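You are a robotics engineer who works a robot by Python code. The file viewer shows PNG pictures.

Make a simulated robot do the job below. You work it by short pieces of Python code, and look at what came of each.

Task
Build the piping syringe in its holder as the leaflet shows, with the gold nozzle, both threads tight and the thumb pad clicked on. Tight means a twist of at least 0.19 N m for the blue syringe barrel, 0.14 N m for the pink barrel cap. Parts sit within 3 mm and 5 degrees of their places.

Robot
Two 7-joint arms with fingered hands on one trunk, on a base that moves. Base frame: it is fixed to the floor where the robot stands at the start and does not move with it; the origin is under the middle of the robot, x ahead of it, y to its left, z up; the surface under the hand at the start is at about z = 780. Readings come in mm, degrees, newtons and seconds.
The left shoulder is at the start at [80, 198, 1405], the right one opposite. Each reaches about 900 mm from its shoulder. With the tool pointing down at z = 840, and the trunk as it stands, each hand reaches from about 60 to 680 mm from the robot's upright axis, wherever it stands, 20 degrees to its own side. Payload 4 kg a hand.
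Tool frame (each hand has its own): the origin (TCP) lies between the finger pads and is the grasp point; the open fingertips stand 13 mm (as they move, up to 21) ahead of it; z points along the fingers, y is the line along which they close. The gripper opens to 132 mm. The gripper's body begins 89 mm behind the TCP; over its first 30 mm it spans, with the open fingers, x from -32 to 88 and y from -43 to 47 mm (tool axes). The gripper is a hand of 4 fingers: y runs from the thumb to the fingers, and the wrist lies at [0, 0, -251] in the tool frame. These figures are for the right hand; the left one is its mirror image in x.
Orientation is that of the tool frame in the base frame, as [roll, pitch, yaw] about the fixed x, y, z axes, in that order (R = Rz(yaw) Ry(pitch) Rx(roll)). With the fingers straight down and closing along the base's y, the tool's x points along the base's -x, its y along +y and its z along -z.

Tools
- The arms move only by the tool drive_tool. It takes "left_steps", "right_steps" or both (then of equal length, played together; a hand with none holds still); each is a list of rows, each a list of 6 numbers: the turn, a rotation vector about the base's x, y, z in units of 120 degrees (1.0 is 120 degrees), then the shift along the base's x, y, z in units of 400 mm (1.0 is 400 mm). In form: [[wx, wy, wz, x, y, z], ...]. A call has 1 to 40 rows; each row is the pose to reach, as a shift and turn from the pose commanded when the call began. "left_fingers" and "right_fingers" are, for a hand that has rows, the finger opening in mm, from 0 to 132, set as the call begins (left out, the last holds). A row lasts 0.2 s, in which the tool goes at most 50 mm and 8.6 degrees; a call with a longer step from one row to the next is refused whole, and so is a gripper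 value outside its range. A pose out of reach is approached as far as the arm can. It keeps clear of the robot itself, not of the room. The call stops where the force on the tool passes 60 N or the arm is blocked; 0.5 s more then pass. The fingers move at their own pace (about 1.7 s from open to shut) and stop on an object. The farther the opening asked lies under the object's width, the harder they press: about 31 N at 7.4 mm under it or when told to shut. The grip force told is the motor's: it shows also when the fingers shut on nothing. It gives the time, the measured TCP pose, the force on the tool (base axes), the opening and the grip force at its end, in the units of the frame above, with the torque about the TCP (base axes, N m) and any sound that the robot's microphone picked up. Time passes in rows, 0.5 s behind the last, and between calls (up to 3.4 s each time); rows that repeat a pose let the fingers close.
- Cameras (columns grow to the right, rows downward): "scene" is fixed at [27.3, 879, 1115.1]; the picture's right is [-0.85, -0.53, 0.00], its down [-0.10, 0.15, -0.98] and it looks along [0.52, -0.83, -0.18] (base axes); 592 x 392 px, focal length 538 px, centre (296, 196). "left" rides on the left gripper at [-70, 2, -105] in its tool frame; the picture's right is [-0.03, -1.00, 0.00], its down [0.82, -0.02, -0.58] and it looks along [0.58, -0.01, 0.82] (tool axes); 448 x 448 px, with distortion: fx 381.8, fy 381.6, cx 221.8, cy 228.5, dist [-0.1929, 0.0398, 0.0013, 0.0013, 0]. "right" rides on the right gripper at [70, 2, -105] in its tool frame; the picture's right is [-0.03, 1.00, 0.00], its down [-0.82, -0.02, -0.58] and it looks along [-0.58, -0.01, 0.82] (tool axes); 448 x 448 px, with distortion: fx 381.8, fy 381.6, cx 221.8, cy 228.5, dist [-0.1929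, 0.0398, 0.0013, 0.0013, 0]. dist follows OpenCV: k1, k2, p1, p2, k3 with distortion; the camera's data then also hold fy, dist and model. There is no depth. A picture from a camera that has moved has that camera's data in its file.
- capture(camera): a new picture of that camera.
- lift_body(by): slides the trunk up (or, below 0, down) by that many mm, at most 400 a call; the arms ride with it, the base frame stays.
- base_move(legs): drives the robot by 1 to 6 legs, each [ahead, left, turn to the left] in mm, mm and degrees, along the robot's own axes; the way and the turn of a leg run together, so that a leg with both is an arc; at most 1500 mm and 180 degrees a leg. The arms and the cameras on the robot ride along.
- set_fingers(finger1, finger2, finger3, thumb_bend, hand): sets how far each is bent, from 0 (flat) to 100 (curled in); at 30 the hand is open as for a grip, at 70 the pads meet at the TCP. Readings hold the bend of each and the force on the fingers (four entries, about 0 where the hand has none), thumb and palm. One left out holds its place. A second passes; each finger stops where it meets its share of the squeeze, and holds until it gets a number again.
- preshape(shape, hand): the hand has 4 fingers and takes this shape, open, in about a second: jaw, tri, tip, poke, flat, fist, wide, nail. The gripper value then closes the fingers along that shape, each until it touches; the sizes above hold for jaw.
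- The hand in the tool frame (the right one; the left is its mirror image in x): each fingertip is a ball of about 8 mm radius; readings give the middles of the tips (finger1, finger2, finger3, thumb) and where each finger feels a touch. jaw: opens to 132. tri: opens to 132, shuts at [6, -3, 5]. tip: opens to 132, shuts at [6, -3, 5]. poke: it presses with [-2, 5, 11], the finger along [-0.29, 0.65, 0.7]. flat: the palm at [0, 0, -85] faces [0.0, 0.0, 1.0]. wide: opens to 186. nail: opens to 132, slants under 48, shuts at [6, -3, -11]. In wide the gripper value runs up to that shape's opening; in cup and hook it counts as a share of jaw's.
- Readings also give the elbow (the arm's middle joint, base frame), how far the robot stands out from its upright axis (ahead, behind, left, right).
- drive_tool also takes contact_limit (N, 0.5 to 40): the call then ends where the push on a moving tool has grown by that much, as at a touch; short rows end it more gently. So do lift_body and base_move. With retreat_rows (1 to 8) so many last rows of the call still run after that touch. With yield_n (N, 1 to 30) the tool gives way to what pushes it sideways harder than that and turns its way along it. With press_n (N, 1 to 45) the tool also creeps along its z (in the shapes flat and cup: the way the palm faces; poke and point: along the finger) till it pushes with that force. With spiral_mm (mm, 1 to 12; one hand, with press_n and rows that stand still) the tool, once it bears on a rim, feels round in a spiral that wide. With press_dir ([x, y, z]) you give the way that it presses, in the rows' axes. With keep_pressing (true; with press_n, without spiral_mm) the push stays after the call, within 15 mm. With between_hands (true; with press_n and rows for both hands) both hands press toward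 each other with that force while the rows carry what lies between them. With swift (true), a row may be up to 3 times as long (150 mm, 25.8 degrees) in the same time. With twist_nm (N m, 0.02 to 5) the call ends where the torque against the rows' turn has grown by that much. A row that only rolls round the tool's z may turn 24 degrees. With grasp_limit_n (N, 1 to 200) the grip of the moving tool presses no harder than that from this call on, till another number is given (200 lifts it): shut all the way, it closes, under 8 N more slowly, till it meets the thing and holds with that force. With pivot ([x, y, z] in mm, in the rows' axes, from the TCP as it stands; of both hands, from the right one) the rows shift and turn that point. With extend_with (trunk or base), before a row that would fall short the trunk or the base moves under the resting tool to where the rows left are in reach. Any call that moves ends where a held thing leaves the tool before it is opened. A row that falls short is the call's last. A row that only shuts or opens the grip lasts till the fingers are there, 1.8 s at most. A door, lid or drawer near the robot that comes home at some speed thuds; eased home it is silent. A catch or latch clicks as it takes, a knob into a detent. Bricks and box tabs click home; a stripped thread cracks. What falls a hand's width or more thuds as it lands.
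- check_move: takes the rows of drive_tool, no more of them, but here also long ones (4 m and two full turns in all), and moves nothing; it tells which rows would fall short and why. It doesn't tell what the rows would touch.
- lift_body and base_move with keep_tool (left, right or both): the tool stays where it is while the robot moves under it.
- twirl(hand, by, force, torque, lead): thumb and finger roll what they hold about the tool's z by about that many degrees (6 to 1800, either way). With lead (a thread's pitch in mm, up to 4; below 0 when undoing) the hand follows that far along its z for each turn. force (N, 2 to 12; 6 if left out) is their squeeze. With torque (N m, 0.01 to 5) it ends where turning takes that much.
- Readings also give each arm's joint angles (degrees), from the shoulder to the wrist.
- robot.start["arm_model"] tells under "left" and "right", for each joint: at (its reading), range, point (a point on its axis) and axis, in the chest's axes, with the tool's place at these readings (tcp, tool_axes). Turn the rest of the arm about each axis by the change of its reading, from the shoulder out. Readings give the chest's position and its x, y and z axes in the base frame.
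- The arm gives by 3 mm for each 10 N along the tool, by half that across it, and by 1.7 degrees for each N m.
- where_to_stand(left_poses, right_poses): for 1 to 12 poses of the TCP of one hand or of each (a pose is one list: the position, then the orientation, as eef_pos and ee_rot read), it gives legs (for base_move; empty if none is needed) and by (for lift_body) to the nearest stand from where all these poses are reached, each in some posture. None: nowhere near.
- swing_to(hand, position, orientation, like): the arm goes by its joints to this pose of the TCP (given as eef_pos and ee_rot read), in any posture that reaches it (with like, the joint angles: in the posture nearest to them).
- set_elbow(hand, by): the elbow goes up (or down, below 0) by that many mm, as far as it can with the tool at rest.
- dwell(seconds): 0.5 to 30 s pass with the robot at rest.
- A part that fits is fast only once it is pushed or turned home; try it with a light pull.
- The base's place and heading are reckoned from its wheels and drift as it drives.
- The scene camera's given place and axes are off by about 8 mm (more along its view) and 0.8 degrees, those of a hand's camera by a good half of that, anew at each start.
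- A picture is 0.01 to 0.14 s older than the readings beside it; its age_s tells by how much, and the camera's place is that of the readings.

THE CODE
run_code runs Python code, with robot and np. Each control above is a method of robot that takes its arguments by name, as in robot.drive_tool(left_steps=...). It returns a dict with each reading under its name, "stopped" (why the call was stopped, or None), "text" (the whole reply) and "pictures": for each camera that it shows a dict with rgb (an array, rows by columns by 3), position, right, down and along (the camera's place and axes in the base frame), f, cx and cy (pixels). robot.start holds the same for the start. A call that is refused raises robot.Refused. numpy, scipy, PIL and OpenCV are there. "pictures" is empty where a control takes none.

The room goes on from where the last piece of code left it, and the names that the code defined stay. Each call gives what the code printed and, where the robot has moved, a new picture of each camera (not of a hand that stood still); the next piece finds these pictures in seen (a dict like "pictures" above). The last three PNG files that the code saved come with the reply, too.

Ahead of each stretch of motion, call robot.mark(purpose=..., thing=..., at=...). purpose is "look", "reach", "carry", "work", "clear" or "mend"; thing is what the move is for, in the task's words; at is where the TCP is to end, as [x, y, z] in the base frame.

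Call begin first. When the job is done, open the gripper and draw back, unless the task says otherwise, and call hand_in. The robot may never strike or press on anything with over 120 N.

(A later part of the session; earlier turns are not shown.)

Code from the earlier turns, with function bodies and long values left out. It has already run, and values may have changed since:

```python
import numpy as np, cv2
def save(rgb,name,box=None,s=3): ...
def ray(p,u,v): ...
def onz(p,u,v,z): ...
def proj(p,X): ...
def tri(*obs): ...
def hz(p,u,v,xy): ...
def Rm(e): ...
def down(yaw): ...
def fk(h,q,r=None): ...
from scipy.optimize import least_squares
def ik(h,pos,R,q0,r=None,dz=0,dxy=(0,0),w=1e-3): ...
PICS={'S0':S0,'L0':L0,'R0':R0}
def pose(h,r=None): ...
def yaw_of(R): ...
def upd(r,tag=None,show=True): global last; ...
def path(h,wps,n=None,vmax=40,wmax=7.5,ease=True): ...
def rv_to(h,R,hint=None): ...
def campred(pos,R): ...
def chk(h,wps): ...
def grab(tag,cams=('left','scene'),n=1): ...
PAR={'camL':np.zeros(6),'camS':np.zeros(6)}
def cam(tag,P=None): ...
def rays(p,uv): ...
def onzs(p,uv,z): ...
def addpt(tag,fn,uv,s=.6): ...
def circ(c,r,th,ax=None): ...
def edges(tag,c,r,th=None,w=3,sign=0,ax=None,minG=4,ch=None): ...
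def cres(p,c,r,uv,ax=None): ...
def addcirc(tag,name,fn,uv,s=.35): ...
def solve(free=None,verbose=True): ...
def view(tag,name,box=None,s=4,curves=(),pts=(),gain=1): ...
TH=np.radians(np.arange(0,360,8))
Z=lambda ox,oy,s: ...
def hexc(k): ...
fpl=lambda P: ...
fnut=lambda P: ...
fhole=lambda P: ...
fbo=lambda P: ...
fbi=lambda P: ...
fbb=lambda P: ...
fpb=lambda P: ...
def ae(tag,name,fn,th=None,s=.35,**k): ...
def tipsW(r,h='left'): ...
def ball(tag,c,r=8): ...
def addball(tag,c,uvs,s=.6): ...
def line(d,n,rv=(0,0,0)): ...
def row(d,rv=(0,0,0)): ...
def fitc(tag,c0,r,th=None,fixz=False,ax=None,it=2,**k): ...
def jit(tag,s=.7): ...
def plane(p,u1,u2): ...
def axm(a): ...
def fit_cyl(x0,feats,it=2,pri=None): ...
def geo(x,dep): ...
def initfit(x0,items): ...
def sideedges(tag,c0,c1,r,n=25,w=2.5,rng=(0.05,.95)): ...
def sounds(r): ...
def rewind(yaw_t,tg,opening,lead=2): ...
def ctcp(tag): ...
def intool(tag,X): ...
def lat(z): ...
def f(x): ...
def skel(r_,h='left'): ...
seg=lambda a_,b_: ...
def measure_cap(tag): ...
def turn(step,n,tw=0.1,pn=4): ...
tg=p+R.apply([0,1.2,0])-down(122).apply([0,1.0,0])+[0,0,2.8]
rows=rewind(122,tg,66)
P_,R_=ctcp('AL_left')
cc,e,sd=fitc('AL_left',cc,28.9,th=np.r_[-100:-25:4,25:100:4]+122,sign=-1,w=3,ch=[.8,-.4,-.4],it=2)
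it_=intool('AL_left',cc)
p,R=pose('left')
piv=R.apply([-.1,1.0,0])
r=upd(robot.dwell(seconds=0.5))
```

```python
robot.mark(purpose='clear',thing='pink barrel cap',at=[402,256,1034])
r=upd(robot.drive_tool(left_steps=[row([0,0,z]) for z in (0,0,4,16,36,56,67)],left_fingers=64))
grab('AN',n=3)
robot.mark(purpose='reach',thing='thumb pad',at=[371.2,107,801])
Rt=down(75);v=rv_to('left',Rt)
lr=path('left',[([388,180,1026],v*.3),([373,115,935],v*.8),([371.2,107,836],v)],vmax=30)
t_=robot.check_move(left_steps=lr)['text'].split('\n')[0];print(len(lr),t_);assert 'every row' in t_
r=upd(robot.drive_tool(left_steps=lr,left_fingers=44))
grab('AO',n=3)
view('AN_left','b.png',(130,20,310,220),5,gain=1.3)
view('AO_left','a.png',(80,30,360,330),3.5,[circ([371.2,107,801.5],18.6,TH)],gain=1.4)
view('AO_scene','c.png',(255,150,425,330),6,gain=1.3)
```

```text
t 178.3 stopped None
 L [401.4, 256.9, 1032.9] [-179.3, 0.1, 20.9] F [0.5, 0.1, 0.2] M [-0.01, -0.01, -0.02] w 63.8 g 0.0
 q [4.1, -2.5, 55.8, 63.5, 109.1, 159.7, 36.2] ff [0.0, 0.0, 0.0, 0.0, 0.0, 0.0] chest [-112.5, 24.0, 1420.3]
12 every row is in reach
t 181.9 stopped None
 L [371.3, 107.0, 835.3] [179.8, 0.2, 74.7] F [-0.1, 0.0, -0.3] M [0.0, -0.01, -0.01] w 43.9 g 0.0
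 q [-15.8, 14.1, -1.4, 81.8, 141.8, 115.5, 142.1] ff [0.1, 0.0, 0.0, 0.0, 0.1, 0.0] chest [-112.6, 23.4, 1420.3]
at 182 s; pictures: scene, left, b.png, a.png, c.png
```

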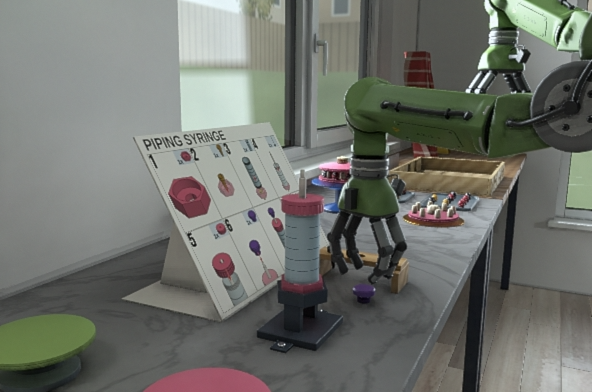

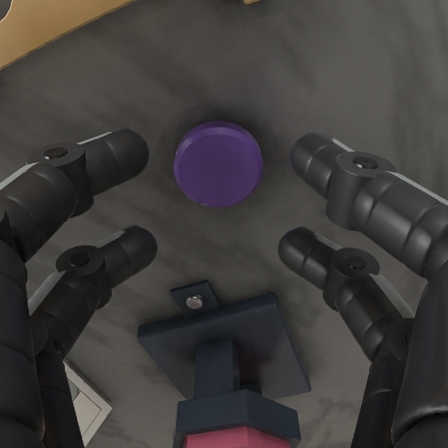

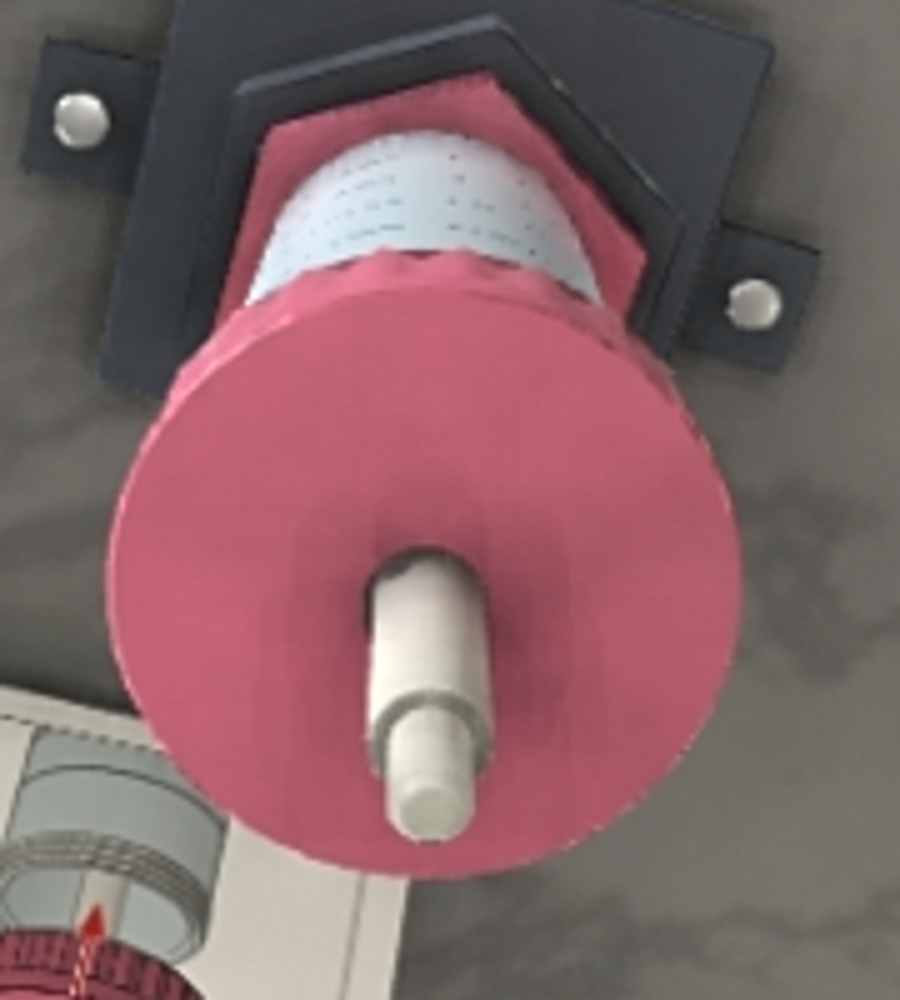

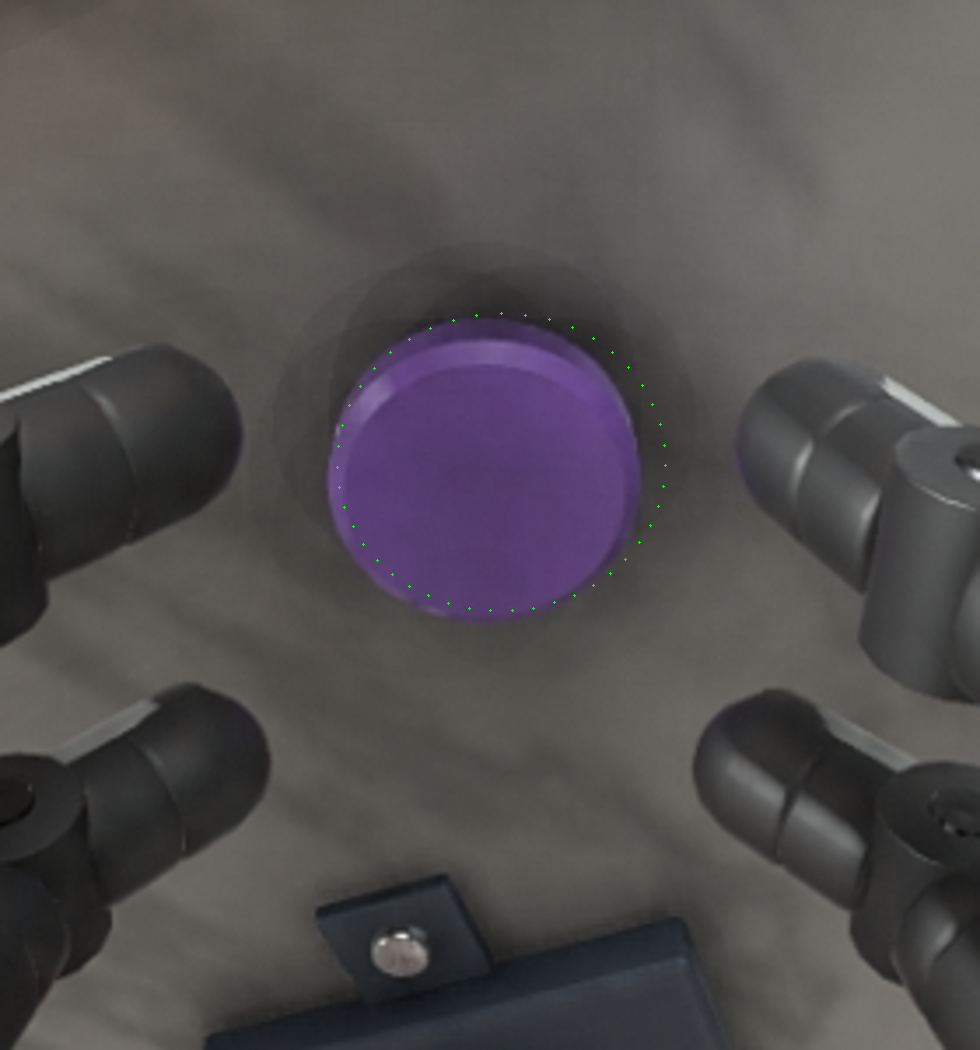

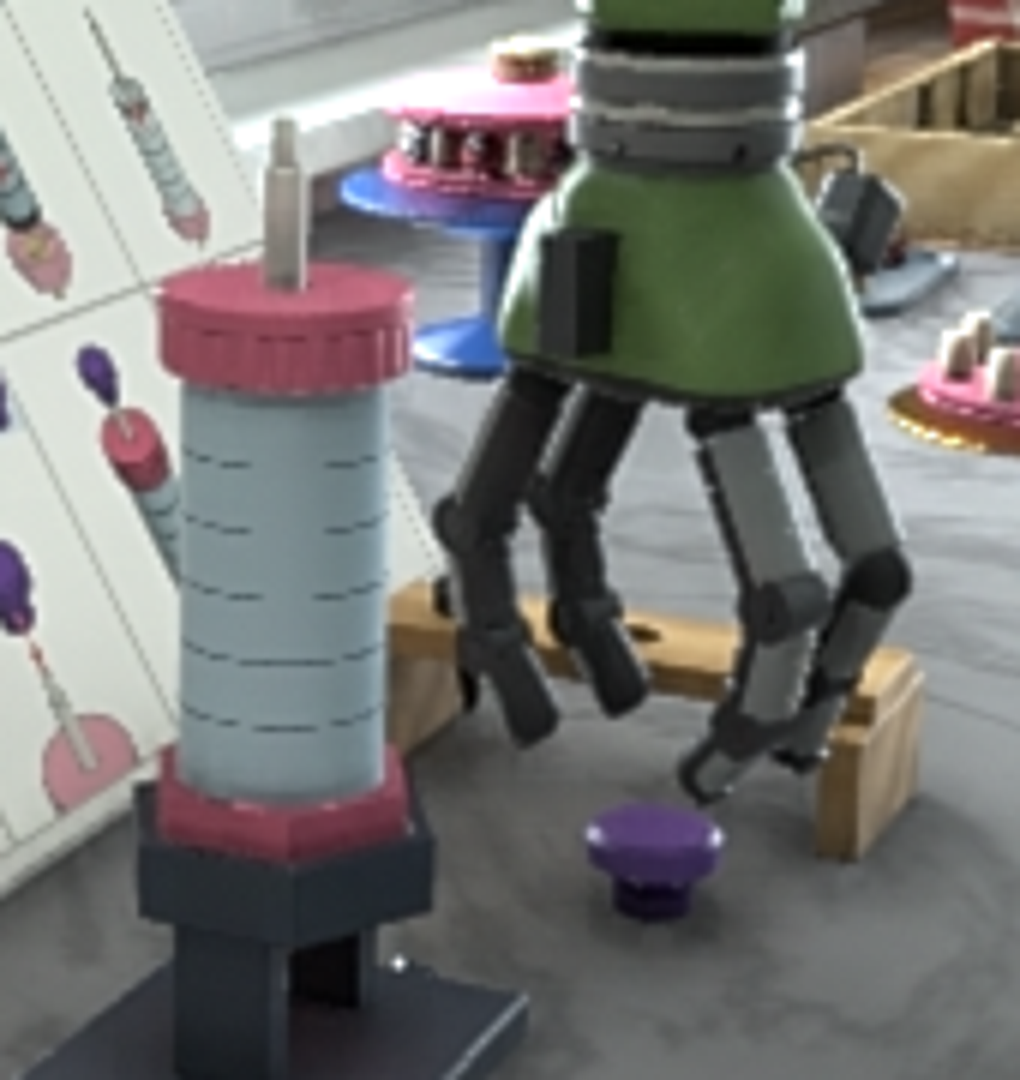

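```python
o35=Z(80,30,3.5);O=cam('AO_left');S=cam('AO_scene');s6=Z(255,150,6)
for z_ in (798,800,802): 
    X=onzs(O,[o35(328,478),o35(640,482),o35(484,339),o35(484,622)],z_);print(z_,X.mean(0),np.linalg.norm(X[0]-X[1]),np.linalg.norm(X[2]-X[3]))
pc=PAR['pad'][:3]
print('scene: top',hz(S,*s6(653,828),pc)[2],'front upper',hz(S,*s6(653,857),pc+[-8,16,0])[2],'front lower',hz(S,*s6(653,884),pc+[-8,16,0])[2],'foot',hz(S,*s6(651,919),pc+[-5,10,0])[2],'dia',np.linalg.norm(hz(S,*s6(586,840),pc)-hz(S,*s6(722,840),pc)),'stem',np.linalg.norm(hz(S,*s6(612,900),pc)-hz(S,*s6(691,900),pc)))
X=onzs(O,[o35(328,478),o35(640,482),o35(484,339),o35(484,622)],799.5);cpad=np.r_[(X[2,:2]+X[3,:2])/2,799.5];it_=intool('AO_left',cpad);print(cpad,it_,ctcp('AO_left')[0])
p,R=pose('left');d=R.apply([it_[0],it_[1]-.8,0]);dz=800.6-ctcp('AO_left')[0][2];v=np.degrees((down(74.7)*ctcp('AO_left')[1].inv()).as_rotvec());print(d,dz,v)
assert np.linalg.norm(d)<4
r=upd(robot.drive_tool(left_steps=[row([d[0]*f,d[1]*f,dz*g_],v*f) for f,g_ in ((.5,.15),(1,.4),(1,.7),(1,.9),(1,1))],left_fingers=38))
grab('AP',n=2)
view('AP_left','a.png',(80,80,360,330),4,gain=1.5)
view('AP_scene','c.png',(315,230,425,320),9,gain=1.3)
```

```text
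798 [374.  109.7 798. ] 36.42655701787671 36.80805778362457
800 [373.7 108.8 800. ] 35.90994922781069 36.28603948310583
802 [373.5 107.9 802. ] 35.393341437744674 35.76402118258715
scene: top 802.6268905421341 front upper 801.1945021830475 front lower 793.6758417397523 foot 781.1682302097772 dia 36.38466890063628 stem 21.224295598499058
[373.9 109.6 799.5] [ 2.4  0.8 36.8] [372.4 107.6 836.3]
[ 0.7  2.3 -0. ] -35.73253368158703 [ 0.2  0.  -0.1]
t 183.4 stopped None
 L [372.5, 110.2, 801.2] [179.9, -0.3, 74.8] F [0.7, 0.3, 0.2] M [-0.01, 0.01, 0.02] w 38.6 g 0.0
 q [-15.8, 16.3, -4.4, 75.7, 146.3, 105.8, 147.0] ff [0.0, 0.0, 0.0, 0.1, 0.1, 0.0] chest [-112.6, 23.5, 1420.3]
at 183 s; pictures: scene, left, a.png, c.png
```

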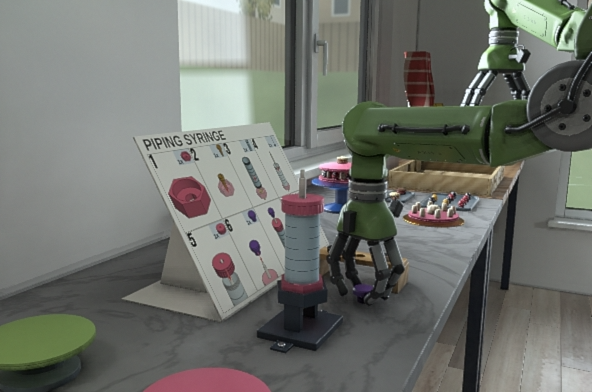

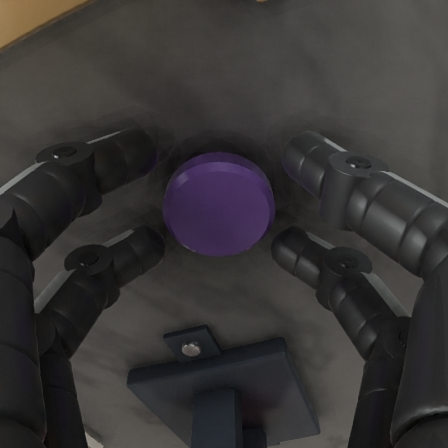

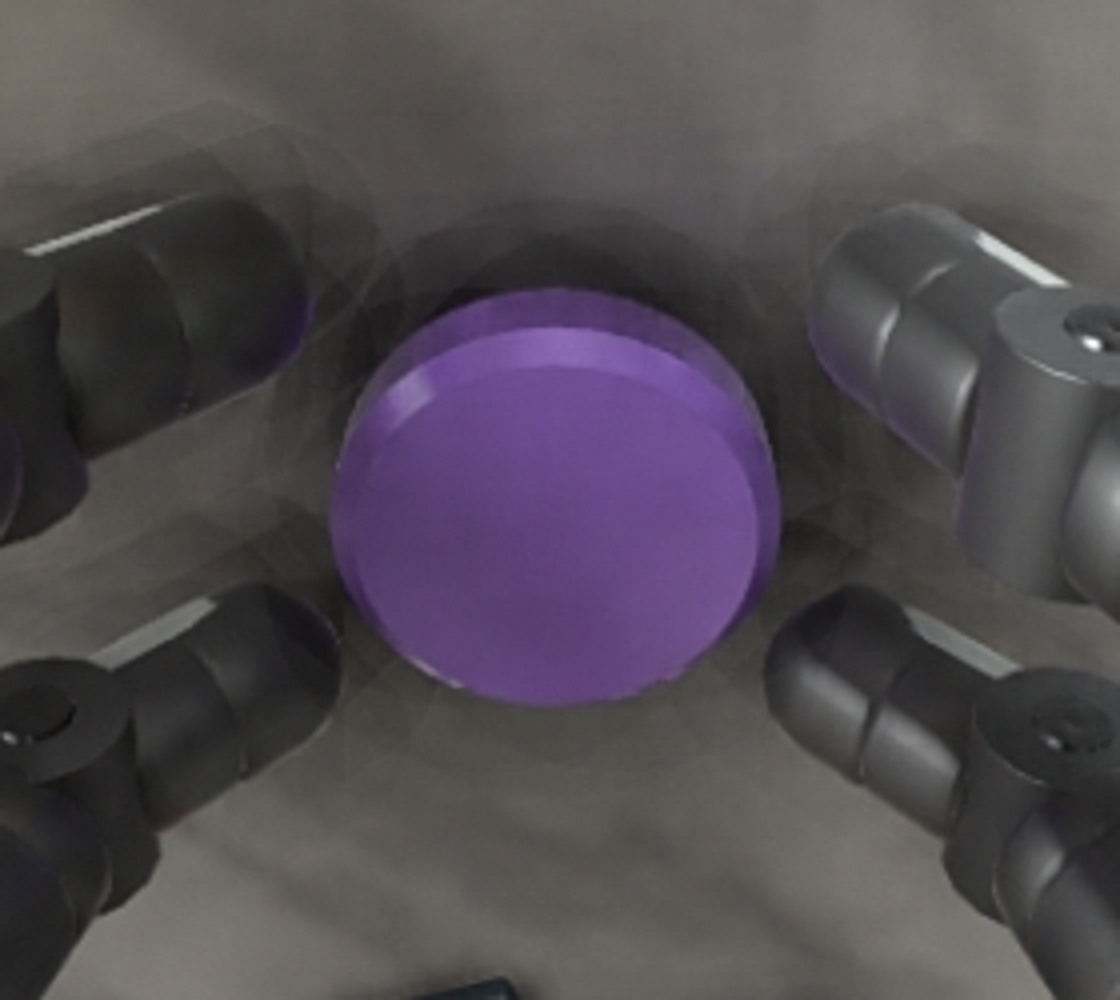

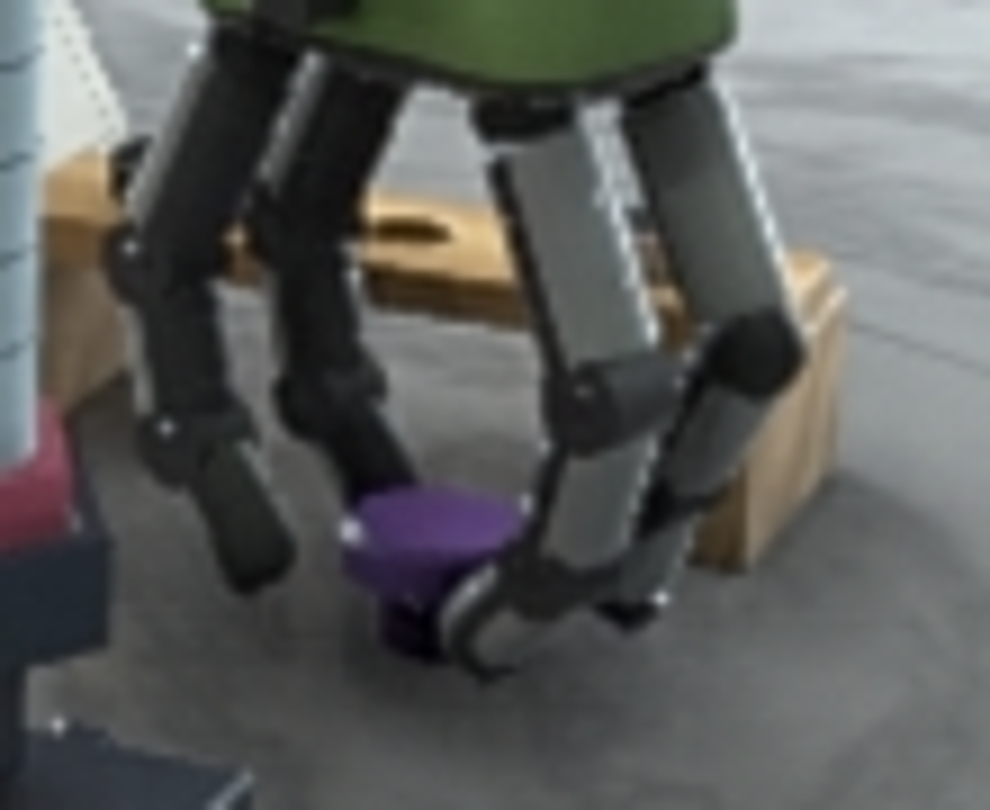

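```python
r=upd(robot.drive_tool(left_steps=[row([0,0,0])]*2,left_fingers=0,grasp_limit_n=16));print(r['left_fingertips'],[l for l in r['text'].split('\n') if 'touch' in l])
grab('AQ',n=2)
view('AQ_left','a.png',(80,80,360,330),4,gain=1.5)
view('AQ_scene','c.png',(315,230,425,320),9,gain=1.3)
an=Z(130,20,5);S=cam('AO_scene')
cc,e,sd=fitc('AN_left',onzs(cam('AN_left'),an(425,590),971)[0],28.9,th=np.r_[-100:-15:4,15:100:4]+21,sign=-1,w=4,ch=[.8,-.4,-.4],it=3);print('cap',cc,sd)
rt=hz(S,*s6(286,119),PAR['nut']);ct=hz(S,*s6(286,290),PAR['nut']);print(rt,ct)
print('rod top',onzs(cam('AN_left'),an(430,805),cc[2]+39.2))
```

```text
t 185.1 stopped None
 L [372.6, 108.7, 799.9] [179.9, -0.3, 74.8] F [0.7, -0.1, 0.2] M [0.0, -0.01, 0.01] w 14.1 g 16.4
 q [-15.7, 16.3, -4.4, 75.6, 146.4, 105.6, 147.1] ff [21.8, 11.0, 18.4, 0.0, 9.6, 0.0] chest [-112.5, 23.4, 1420.3]
[[-17.9, 13.8, 4.6], [17.2, -0.8, 0.2], [18.0, -12.2, 4.0], [-18.7, -9.0, 1.3]] ['left_touch: [[-15.0, 10.0, 3.8], [17.3, 0.2, -1.2], [13.4, -10.0, 4.1], [-17.0, -8.2, 2.1]]']
cap [402.7 254.8 972.7] 0.08729766606761907
[ 405.3  259.4 1009.7] [404.8 259.1 970.7]
rod top [[ 402.5  255.2 1011.9]]
at 185 s; pictures: scene, left, a.png, c.png
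```

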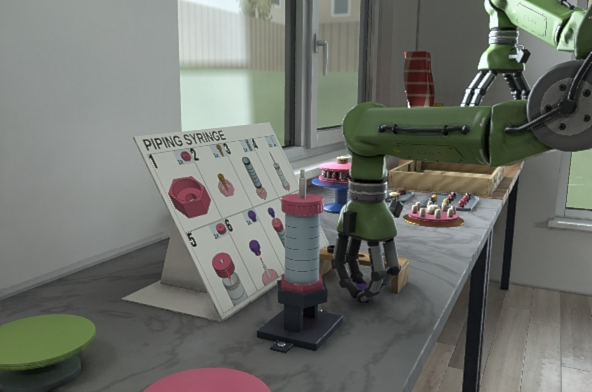

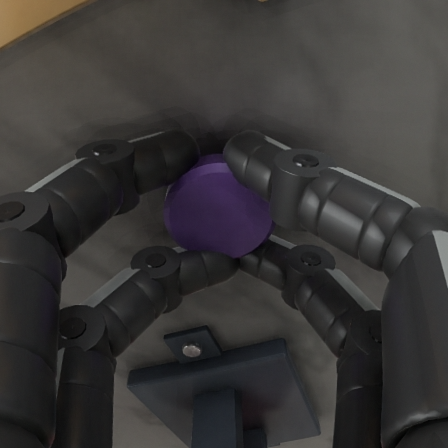

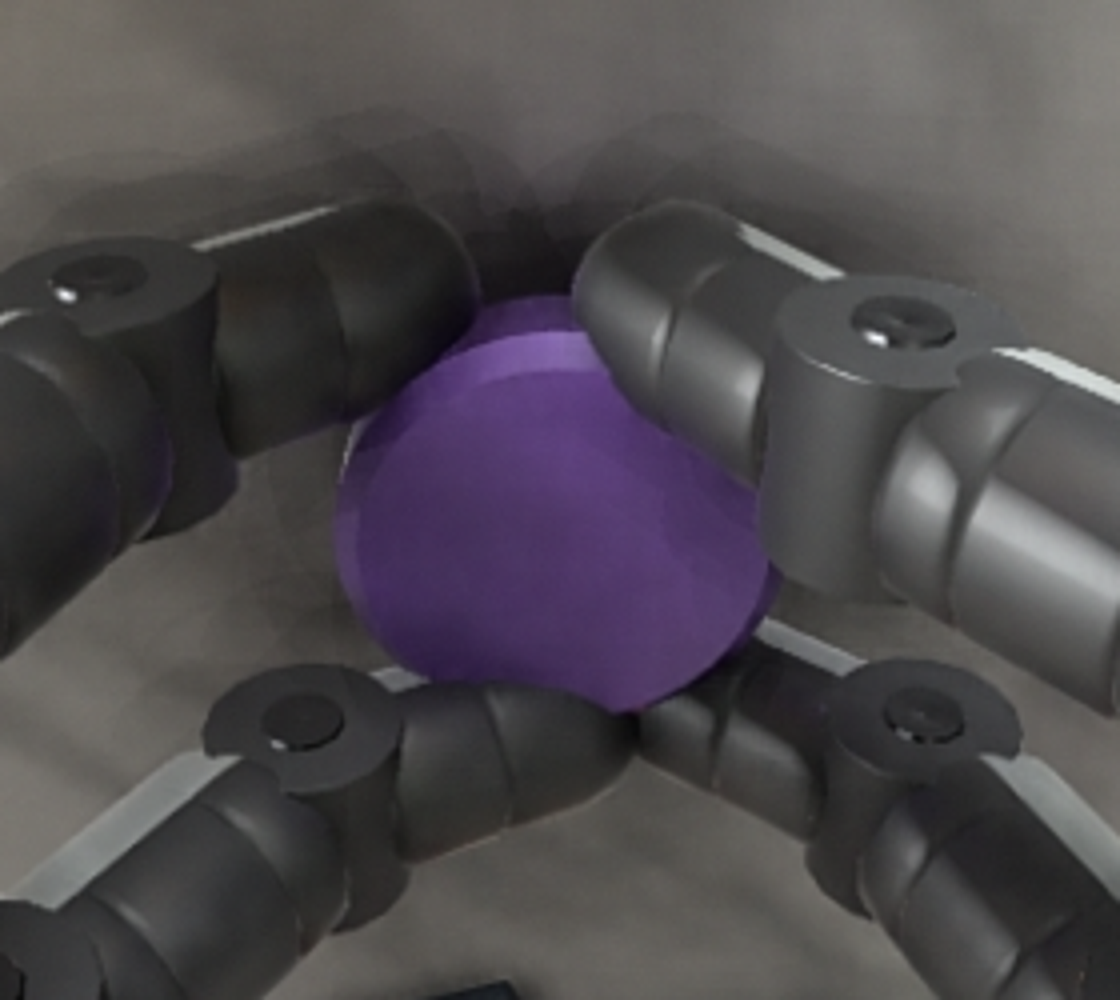

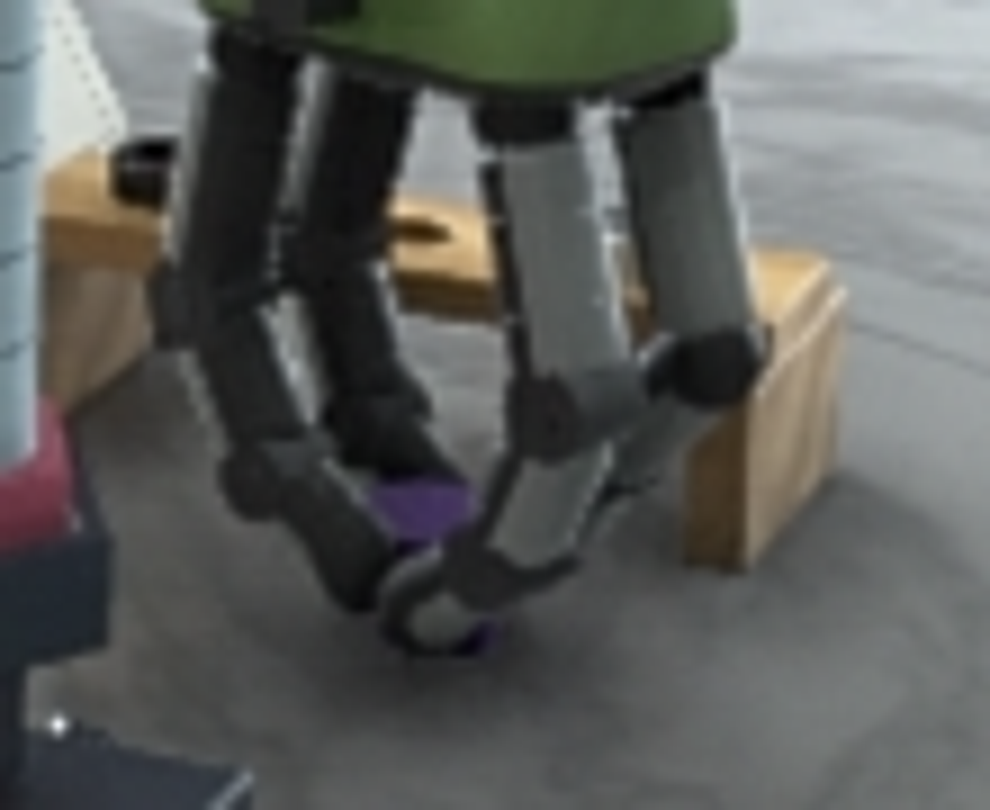

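```python
r=upd(robot.dwell(seconds=1.0));print(r['left_fingertips'],[l for l in r['text'].split('\n') if 'touch' in l],sounds(r))
grab('AR',n=4)
q4=Z(80,80,4)
def fitpad(tag,items,x0):
    x,sd=initfit(x0,[(tag,dep,r_,uv) for dep,r_,uv in items]);return x,sd
P_,R_=ctcp('AP_left')
xa,sd=fitpad('AP_left',[(0,16.2,[q4(*q) for q in [(556,365),(355,520),(757,525),(556,705),(420,405),(695,408),(440,672),(680,672)]]),(2,18.1,[q4(*q) for q in [(556,327),(330,510),(780,515),(420,369)]]),(9.5,18.1,[q4(*q) for q in [(556,288),(450,312),(670,314)]])],np.r_[P_+[0,0,1],0,0]);print(xa,sd,intool('AP_left',xa[:3]))
P_,R_=ctcp('AQ_left')
xq,sd=fitpad('AQ_left',[(0,16.2,[q4(*q) for q in [(560,369),(358,530),(480,381),(762,560),(640,708),(720,660)]]),(2,18.1,[q4(*q) for q in [(555,331),(335,520),(480,342),(345,590),(400,665)]]),(9.5,18.1,[q4(*q) for q in [(550,295),(500,301)]])],np.r_[P_+[0,0,1],0,0]);print(xq,sd,intool('AQ_left',xq[:3]))
view('AR_left','a.png',(140,120,300,300),6.5,gain=2.2)
view('AR_scene','c.png',(335,260,395,315),16,gain=2.0)
view('AO_scene','b.png',(335,260,395,315),16,gain=2.0)
```

```text
t 186.1 stopped None
 L [372.5, 108.7, 799.9] [179.9, -0.3, 74.8] F [-0.2, 0.3, 1.1] M [0.01, 0.03, -0.02] w 14.2 g 16.1
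 q [-15.7, 16.3, -4.4, 75.6, 146.4, 105.6, 147.1] ff [21.4, 10.6, 17.5, 0.0, 7.9, 0.1] chest [-112.6, 23.4, 1420.3]
[[-17.9, 13.8, 4.6], [17.2, -0.8, 0.2], [18.0, -12.2, 4.0], [-18.7, -9.0, 1.3]] ['left_touch: [[-14.7, 10.0, 4.0], [17.2, 0.4, -0.5], [14.1, -10.2, 3.4], [-17.6, -8.4, 1.9]]'] ['left_mean force: [0.0, 0.02, 0.08]', 'right_mean force: [-0.07, -0.06, 0.12]']
[373.  110.  801.7   0.1  -0.5] 0.355453437946993 [ 0.1  0.5 -1.2]
[372.9 109.9 803.    0.1  -2.9] 0.5073024725010168 [-0.1  0.2 -2.9]
at 186 s; pictures: scene, a.png, c.png, b.png
```

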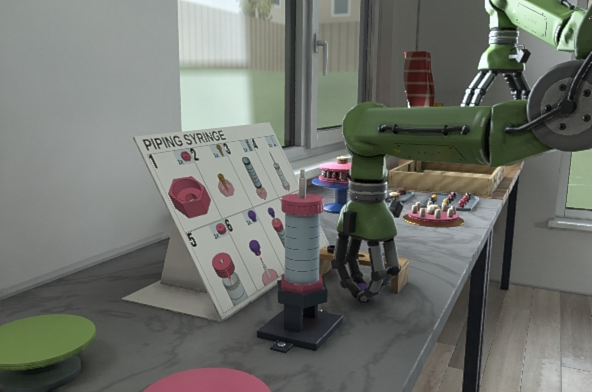

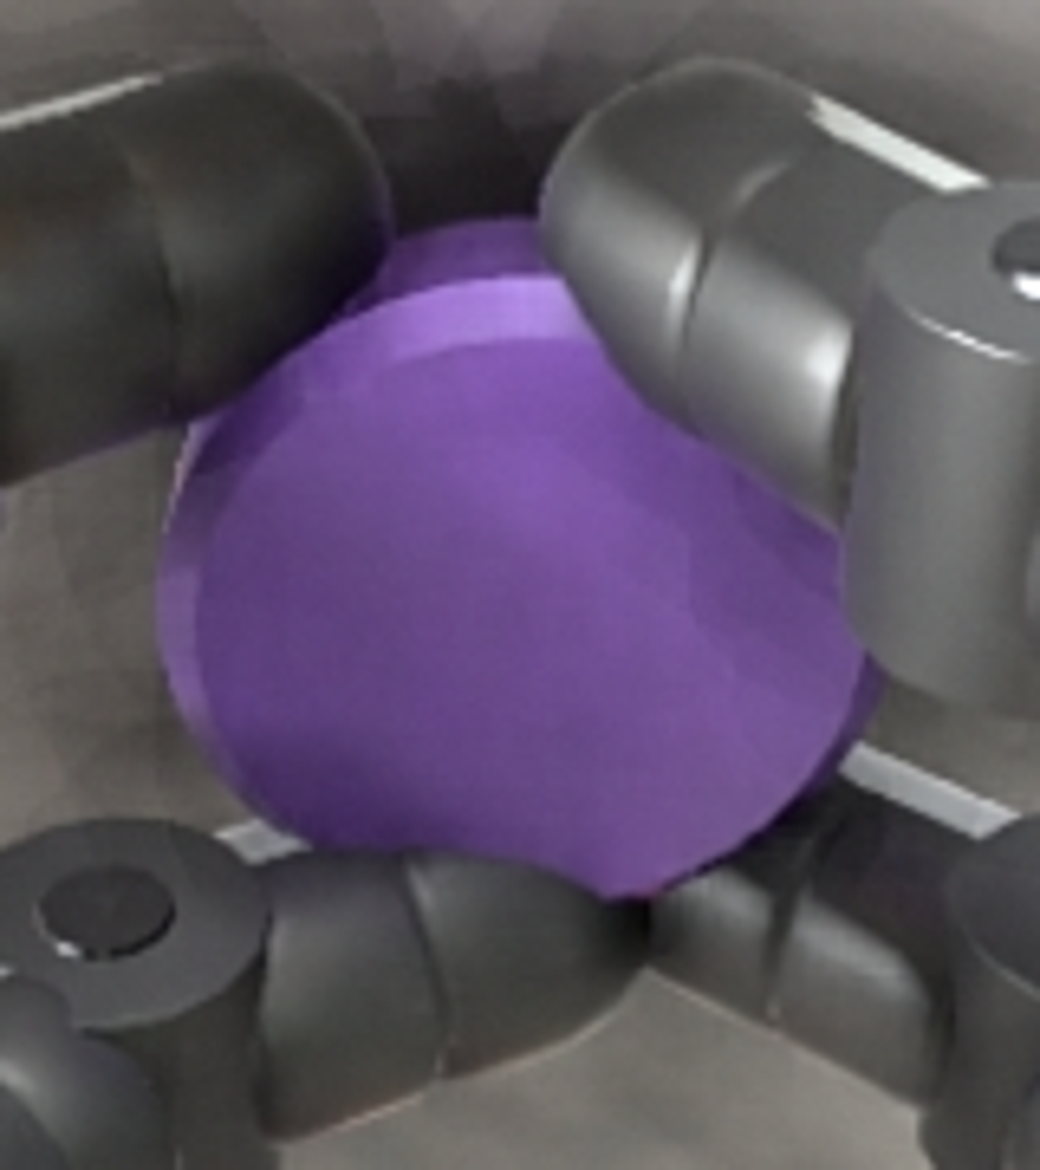

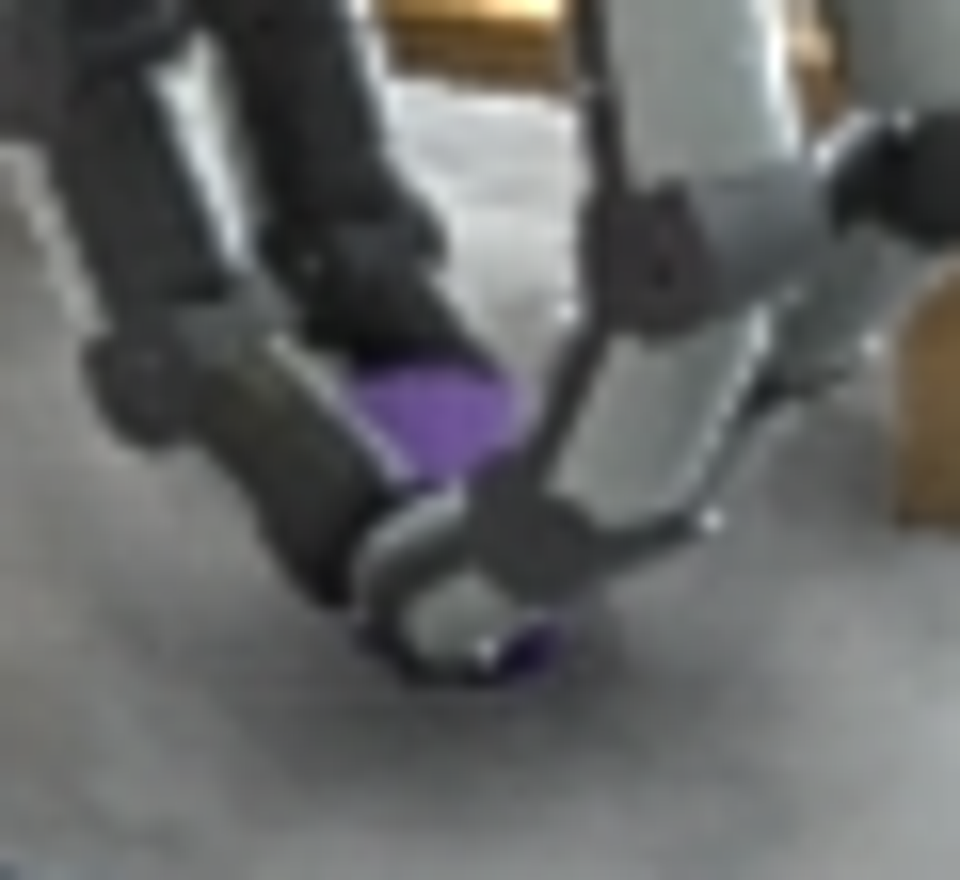

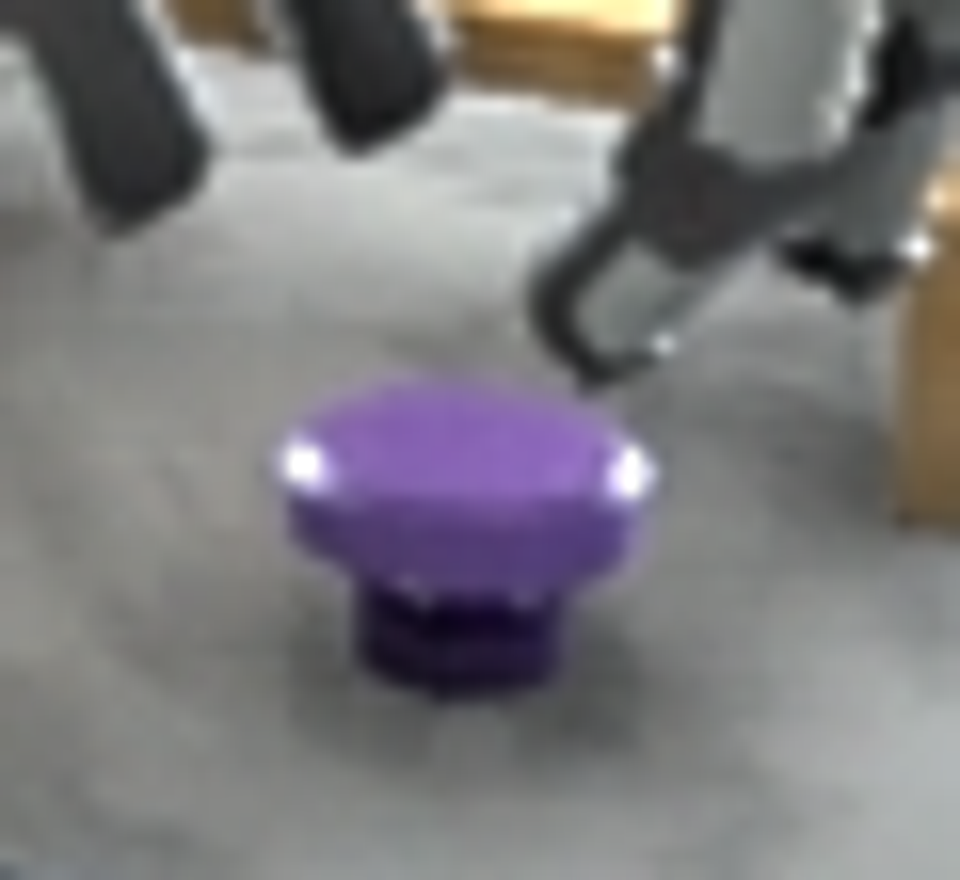

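```python
robot.mark(purpose='carry',thing='thumb pad',at=[402.6,255,1018])
Rt=down(35);v=rv_to('left',Rt)
lr=path('left',[([374,112,900],v*.15),([383,160,1028],v*.6),([396,225,1046],v*.92),([402.4,255.3,1040],v)],vmax=30)
t_=robot.check_move(left_steps=lr)['text'].split('\n')[0];print(len(lr),t_);assert 'every row' in t_
r=upd(robot.drive_tool(left_steps=lr));print(r['left_fingertips'])
grab('AS',n=4)
view('AS_left','a.png',(130,30,310,290),4.5,gain=1.5)
view('AS_scene','c.png',(270,125,340,225),11,gain=1.3)
```

```text
14 every row is in reach
t 189.4 stopped None
 L [403.2, 257.3, 1040.1] [179.9, 0.0, 35.1] F [-0.3, 0.1, -0.3] M [-0.01, -0.03, 0.03] w 14.2 g 16.5
 q [4.6, -3.4, 58.5, 61.9, 109.9, 159.7, 50.3] ff [20.9, 10.7, 18.7, 0.0, 9.0, 0.0] chest [-112.5, 24.0, 1420.3]
[[-17.9, 13.8, 4.6], [17.2, -0.8, 0.2], [18.0, -12.2, 4.0], [-18.7, -9.0, 1.3]]
at 189 s; pictures: scene, left, a.png, c.png
```

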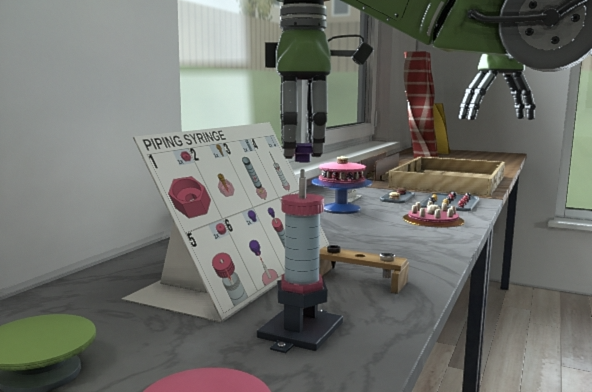

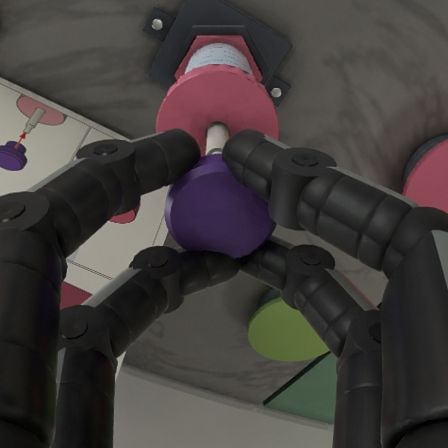

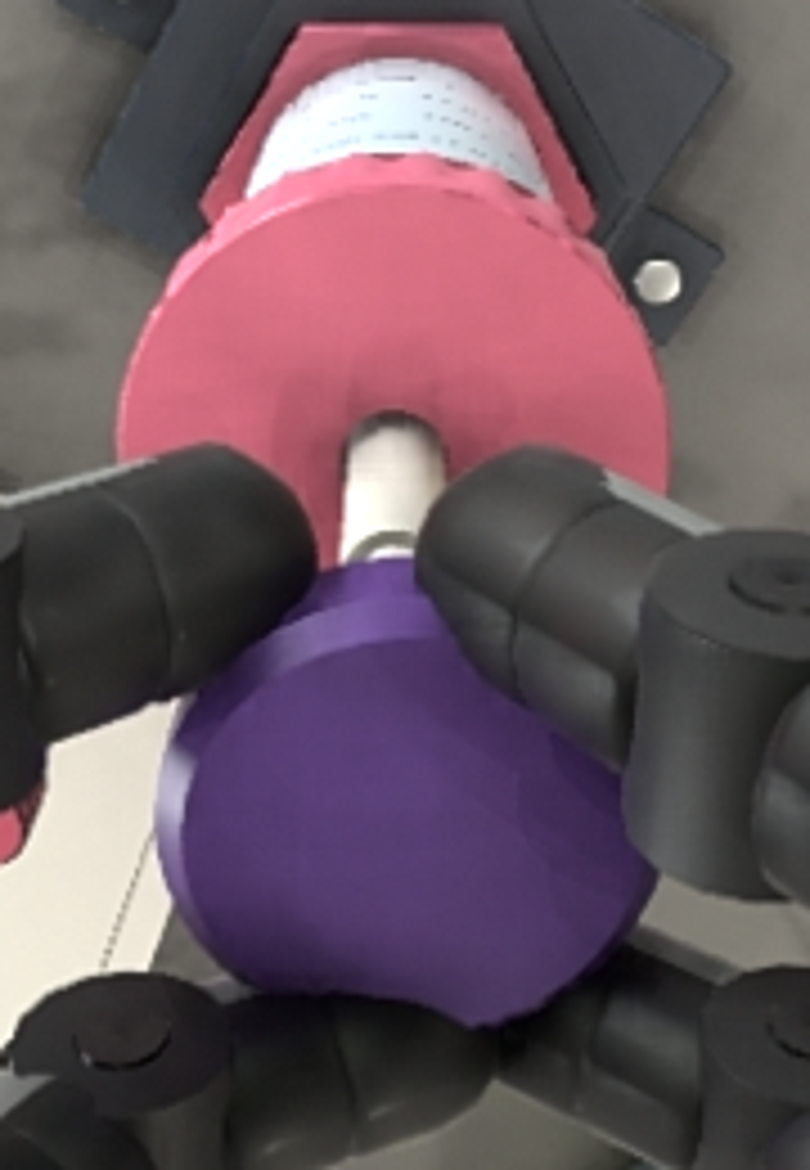

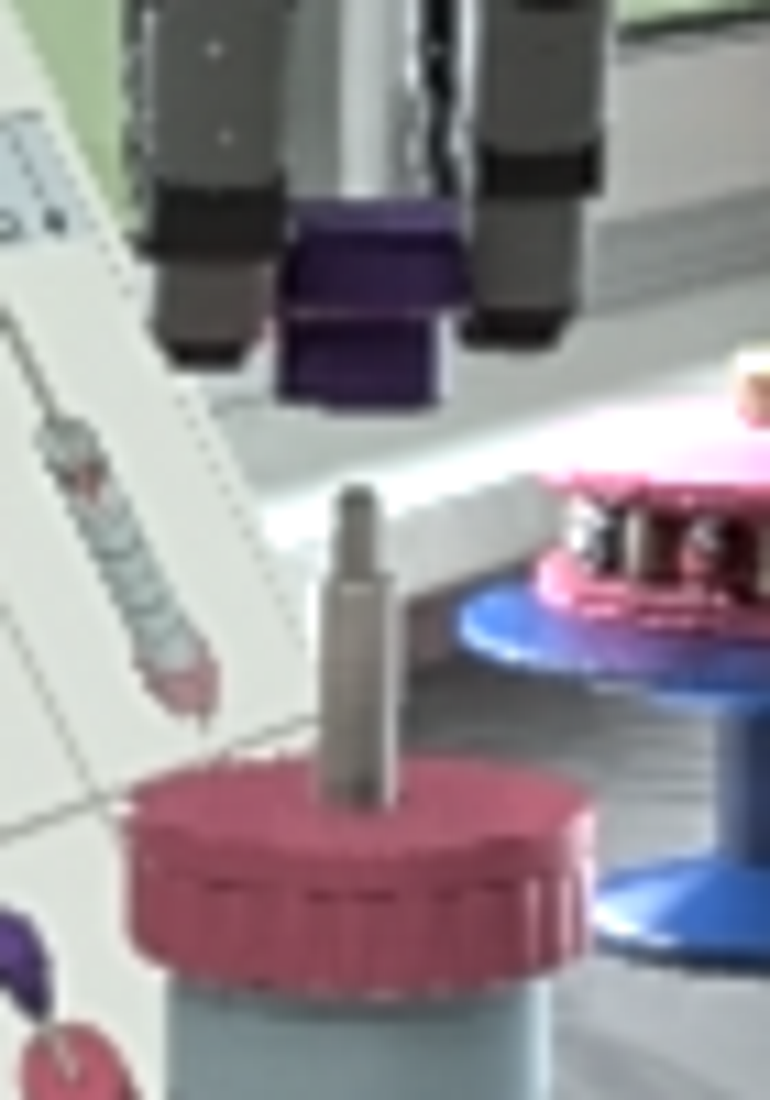

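```python
def padfit(tag,x0,yw,arcs,dims=(16.2,2,18.1,9.5),it=3):
    rt_,dc,ro,dl=dims
    feats=[(tag,0,rt_,arcs[0]+yw,dict(w=1.6,minG=.8),.3),(tag,dc,ro,arcs[1]+yw,dict(w=1.5,minG=.8),.3),(tag,dl,ro,arcs[2]+yw,dict(w=1.8,minG=1),.3)]
    x,EE,_=fit_cyl(x0,feats,it=it);return x,EE
# angles: 0 = tool +x (far), 180 = near the camera, -90 = picture left
xa2,EEa=padfit('AP_left',xa,74.8,[np.r_[-180:-60:4,60:180:4,-30:30:4],np.r_[-200:-50:4,50:120:4],np.r_[135:226:3]]);print('AP',xa2,intool('AP_left',xa2[:3]))
# calibrate the pad's sizes on the level view
def f(y):
    out=[]
    for e,dep,r_ in zip(EEa,(0,y[4],y[5]),(y[3],18.1,18.1)): out.append(cres(cam('AP_left'),y[:3]-[0,0,dep],r_,e))
    return np.concatenate(out)
s=least_squares(f,np.r_[xa2[:3],16.2,2,9.5],loss='soft_l1',f_scale=.3);print(s.x,np.std(s.fun));dims=(s.x[3],s.x[4],18.1,s.x[5])
P_,R_=ctcp('AS_left');s45=Z(130,30,4.5)
x0,sd=fitpad('AS_left',[(0,dims[0],[s45(*q) for q in [(410,639),(182,820),(300,663),(640,900),(560,1008),(225,945)]]),(dims[1],18.1,[s45(*q) for q in [(400,596),(156,810),(300,618),(180,905)]]),(dims[3],18.1,[s45(*q) for q in [(400,558),(340,566)]])],np.r_[P_+[0,0,3],0,0]);print(x0,sd)
xs,EEs=padfit('AS_left',x0,35.1,[np.r_[-190:-55:3,15:60:3],np.r_[-185:-150:3,-110:-50:3,62:78:3],np.r_[180:204:2]],dims);print('AS',xs,intool('AS_left',xs[:3]))
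ax=geo(xs,0)[1][:,2];print('axis in tool (deg)',np.degrees(R_.inv().apply(ax))[:2]);sb_=geo(xs,21.7)[0];print('stem bottom',sb_,intool('AS_left',sb_))
cc,e,sd=fitc('AS_left',onzs(cam('AS_left'),s45(394,440),971.5)[0],28.9,th=np.r_[80:125:3,-125:-80:3,165:196:3]+35,sign=-1,w=2.5,ch=[.8,-.4,-.4],it=3);print('cap',cc,sd)
sh,e2,sd=fitc('AS_left',np.r_[cc[:2],cc[2]+27.7],5.1,th=np.r_[150:235:6]+35,fixz=True,sign=1,w=2);print('shoulder',sh,sd,len(e2))
rodl=onzs(cam('AS_left'),[s45(343,475),s45(444,475)],cc[2]+3);print('rod sides',rodl.mean(0))
for X in (cc,sh,rodl.mean(0)): print('offset in tool',R_.inv().apply(np.r_[X[:2]-sb_[:2],0]))
M_=geo(xs,0)[1]
view('AS_left','a.png',(150,100,290,270),7,[circ(xs[:3],dims[0],TH,M_),circ(geo(xs,dims[1])[0],18.1,TH,M_),circ(geo(xs,dims[3])[0],18.1,TH,M_)],EEs+[e,e2],gain=1.8)
```

```text
AP [373.  110.  801.8   0.1  -0.6] [ 0.1  0.6 -1.3]
[372.9 109.7 802.5  16.1   2.2   9.1] 0.3120642694196278
[ 403.3  257.2 1044.6   -0.    -3.7] 0.5303221214849105
AS [ 404.   257.5 1043.    -2.4   -0.9] [-0.7 -0.3 -3.7]
axis in tool (deg) [-2.6 -0.6]
stem bottom [ 405.   257.9 1021.3] [ 0.3 -0.1 18. ]
cap [402.6 254.3 967.9] 1.1886020413599456
Traceback (most recent call last):
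  File "code22", line 7, in fitc
    s=least_squares(lambda x:cres(cam(tag),np.r_[x,c[2]],r,e,ax),c[:2],loss='soft_l1',f_scale=.3);c=np.r_[s.x,c[2]]
  File "code22", line 7, in <lambda>
    s=least_squares(lambda x:cres(cam(tag),np.r_[x,c[2]],r,e,ax),c[:2],loss='soft_l1',f_scale=.3);c=np.r_[s.x,c[2]]
                             ~~~~^^^^^^^^^^^^^^^^^^^^^^^^^^^^^^^
  File "code10", line 47, in cres
    d=rays(p,uv); M=np.eye(3) if ax is None else ax
  File "code10", line 18, in rays
    xy=cv2.undistortPointsIter(uv[:,None,:],K,np.array(p['dist'],float),None,None,(3,30,1e-9))[:,0]
       ~~~~~~~~~~~~~~~~~~~~~~~^^^^^^^^^^^^^^^^^^^^^^^^^^^^^^^^^^^^^^^^^^^^^^^^^^^^^^^^^^^^^^^^
cv2.error: OpenCV(4.12.0) /io/opencv/modules/core/src/matrix_transform.cpp:181: error: (-215:Assertion failed) _src.dims() <= 2 && esz <= 32 in function 'transpose'
at 189 s; pictures: none, as the robot has not moved
```

```python
print(P_)
C=cam('AS_left')
for z_ in (970.5,971.5,972.5):
    cc,e,sd=fitc('AS_left',onzs(C,s45(394,455),z_)[0],28.9,th=np.r_[88:125:3,-125:-88:3]+35,sign=-1,w=3,ch=[.8,-.4,-.4],it=3,fixz=True)
    nearedge=onzs(C,s45(397,184),z_)[0]+28.9*R_.apply([1,0,0]);holeedge=onzs(C,s45(394,410),z_)[0]+5.75*R_.apply([1,0,0])
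    sh=onzs(C,s45(394,530),z_+27.7)[0]+5.1*R_.apply([1,0,0]);rodl=onzs(C,[s45(343,478),s45(445,478)],z_+3).mean(0)
    print(z_,'cap',cc,round(sd,2),[R_.inv().apply(np.r_[X[:2]-sb_[:2],0])[:2] for X in (cc,nearedge,holeedge,sh,rodl)])
M_=geo(xs,0)[1]
view('AS_left','a.png',(150,100,290,270),7,[circ(xs[:3],dims[0],TH,M_),circ(geo(xs,dims[1])[0],18.1,TH,M_),circ(geo(xs,dims[3])[0],18.1,TH,M_)],EEs+[e],gain=1.8)
im=np.asarray(PICS['AS_scene']['rgb'],float)
np.set_printoptions(linewidth=200)
for v_ in (155,157,159,160,171,173,175,182,186): print(v_,im[v_,291:315,1].round().astype(int))
```

```text
[ 404.8  257.6 1039.3]
970.5 cap [404.1 255.2 970.5] 0.16 [array([-2.2,  1.7]), array([-1.7,  1.7]), array([-1.5,  1.7]), array([-0.5,  1.4]), array([-0.9,  1.6])]
971.5 cap [404.2 255.2 971.5] 0.13 [array([-2.1,  1.7]), array([-1.9,  1.7]), array([-1.8,  1.7]), array([-1. ,  1.4]), array([-1.3,  1.6])]
972.5 cap [404.2 255.3 972.5] 0.23 [array([-2.1,  1.7]), array([-2.1,  1.7]), array([-2.2,  1.7]), array([-1.4,  1.4]), array([-1.7,  1.6])]
155 [ 51  49  66 108  48  10   9   8  10  11  12  12  12  13  14  15  18  20  70 143  87  25  24  16]
157 [ 34 101 156 136  54  11  18  25  24  20  21  21  20  21  21  22  24  26  72 146 144 142 132 130]
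159 [155 158 158 132  56  22  29  29  28  27  28  28  27  26  26  26  26  29  76 150 141 138 136 136]
160 [149 149 147 118  49  20  24  24  25  25  26  26  26  25  24  26  26  28  76 148 142 139 139 138]
171 [158 172 184 198 204 208 215 226 233 150  87  86  94 146 209 191 171 164 162 161 152 147 147 146]
173 [171 156 174 214 241 242 238 232 214 136  87  85  96 136 157 156 154 157 158 155 152 149 146 145]
175 [175 173 158 170 180 181 184 187 189 124  85  83  94 137 160 157 158 158 158 156 154 150 148 144]
182 [174 174 174 174 173 168 176 196 120 100 102 100  96  98 130 106  70  67  68  66  88 156 161 132]
186 [175 174 174 174 174 173 175 172 111  97  98  92  86  92 129  94  50  45  47  48  49  49  52  55]
at 189 s; pictures: a.png
```

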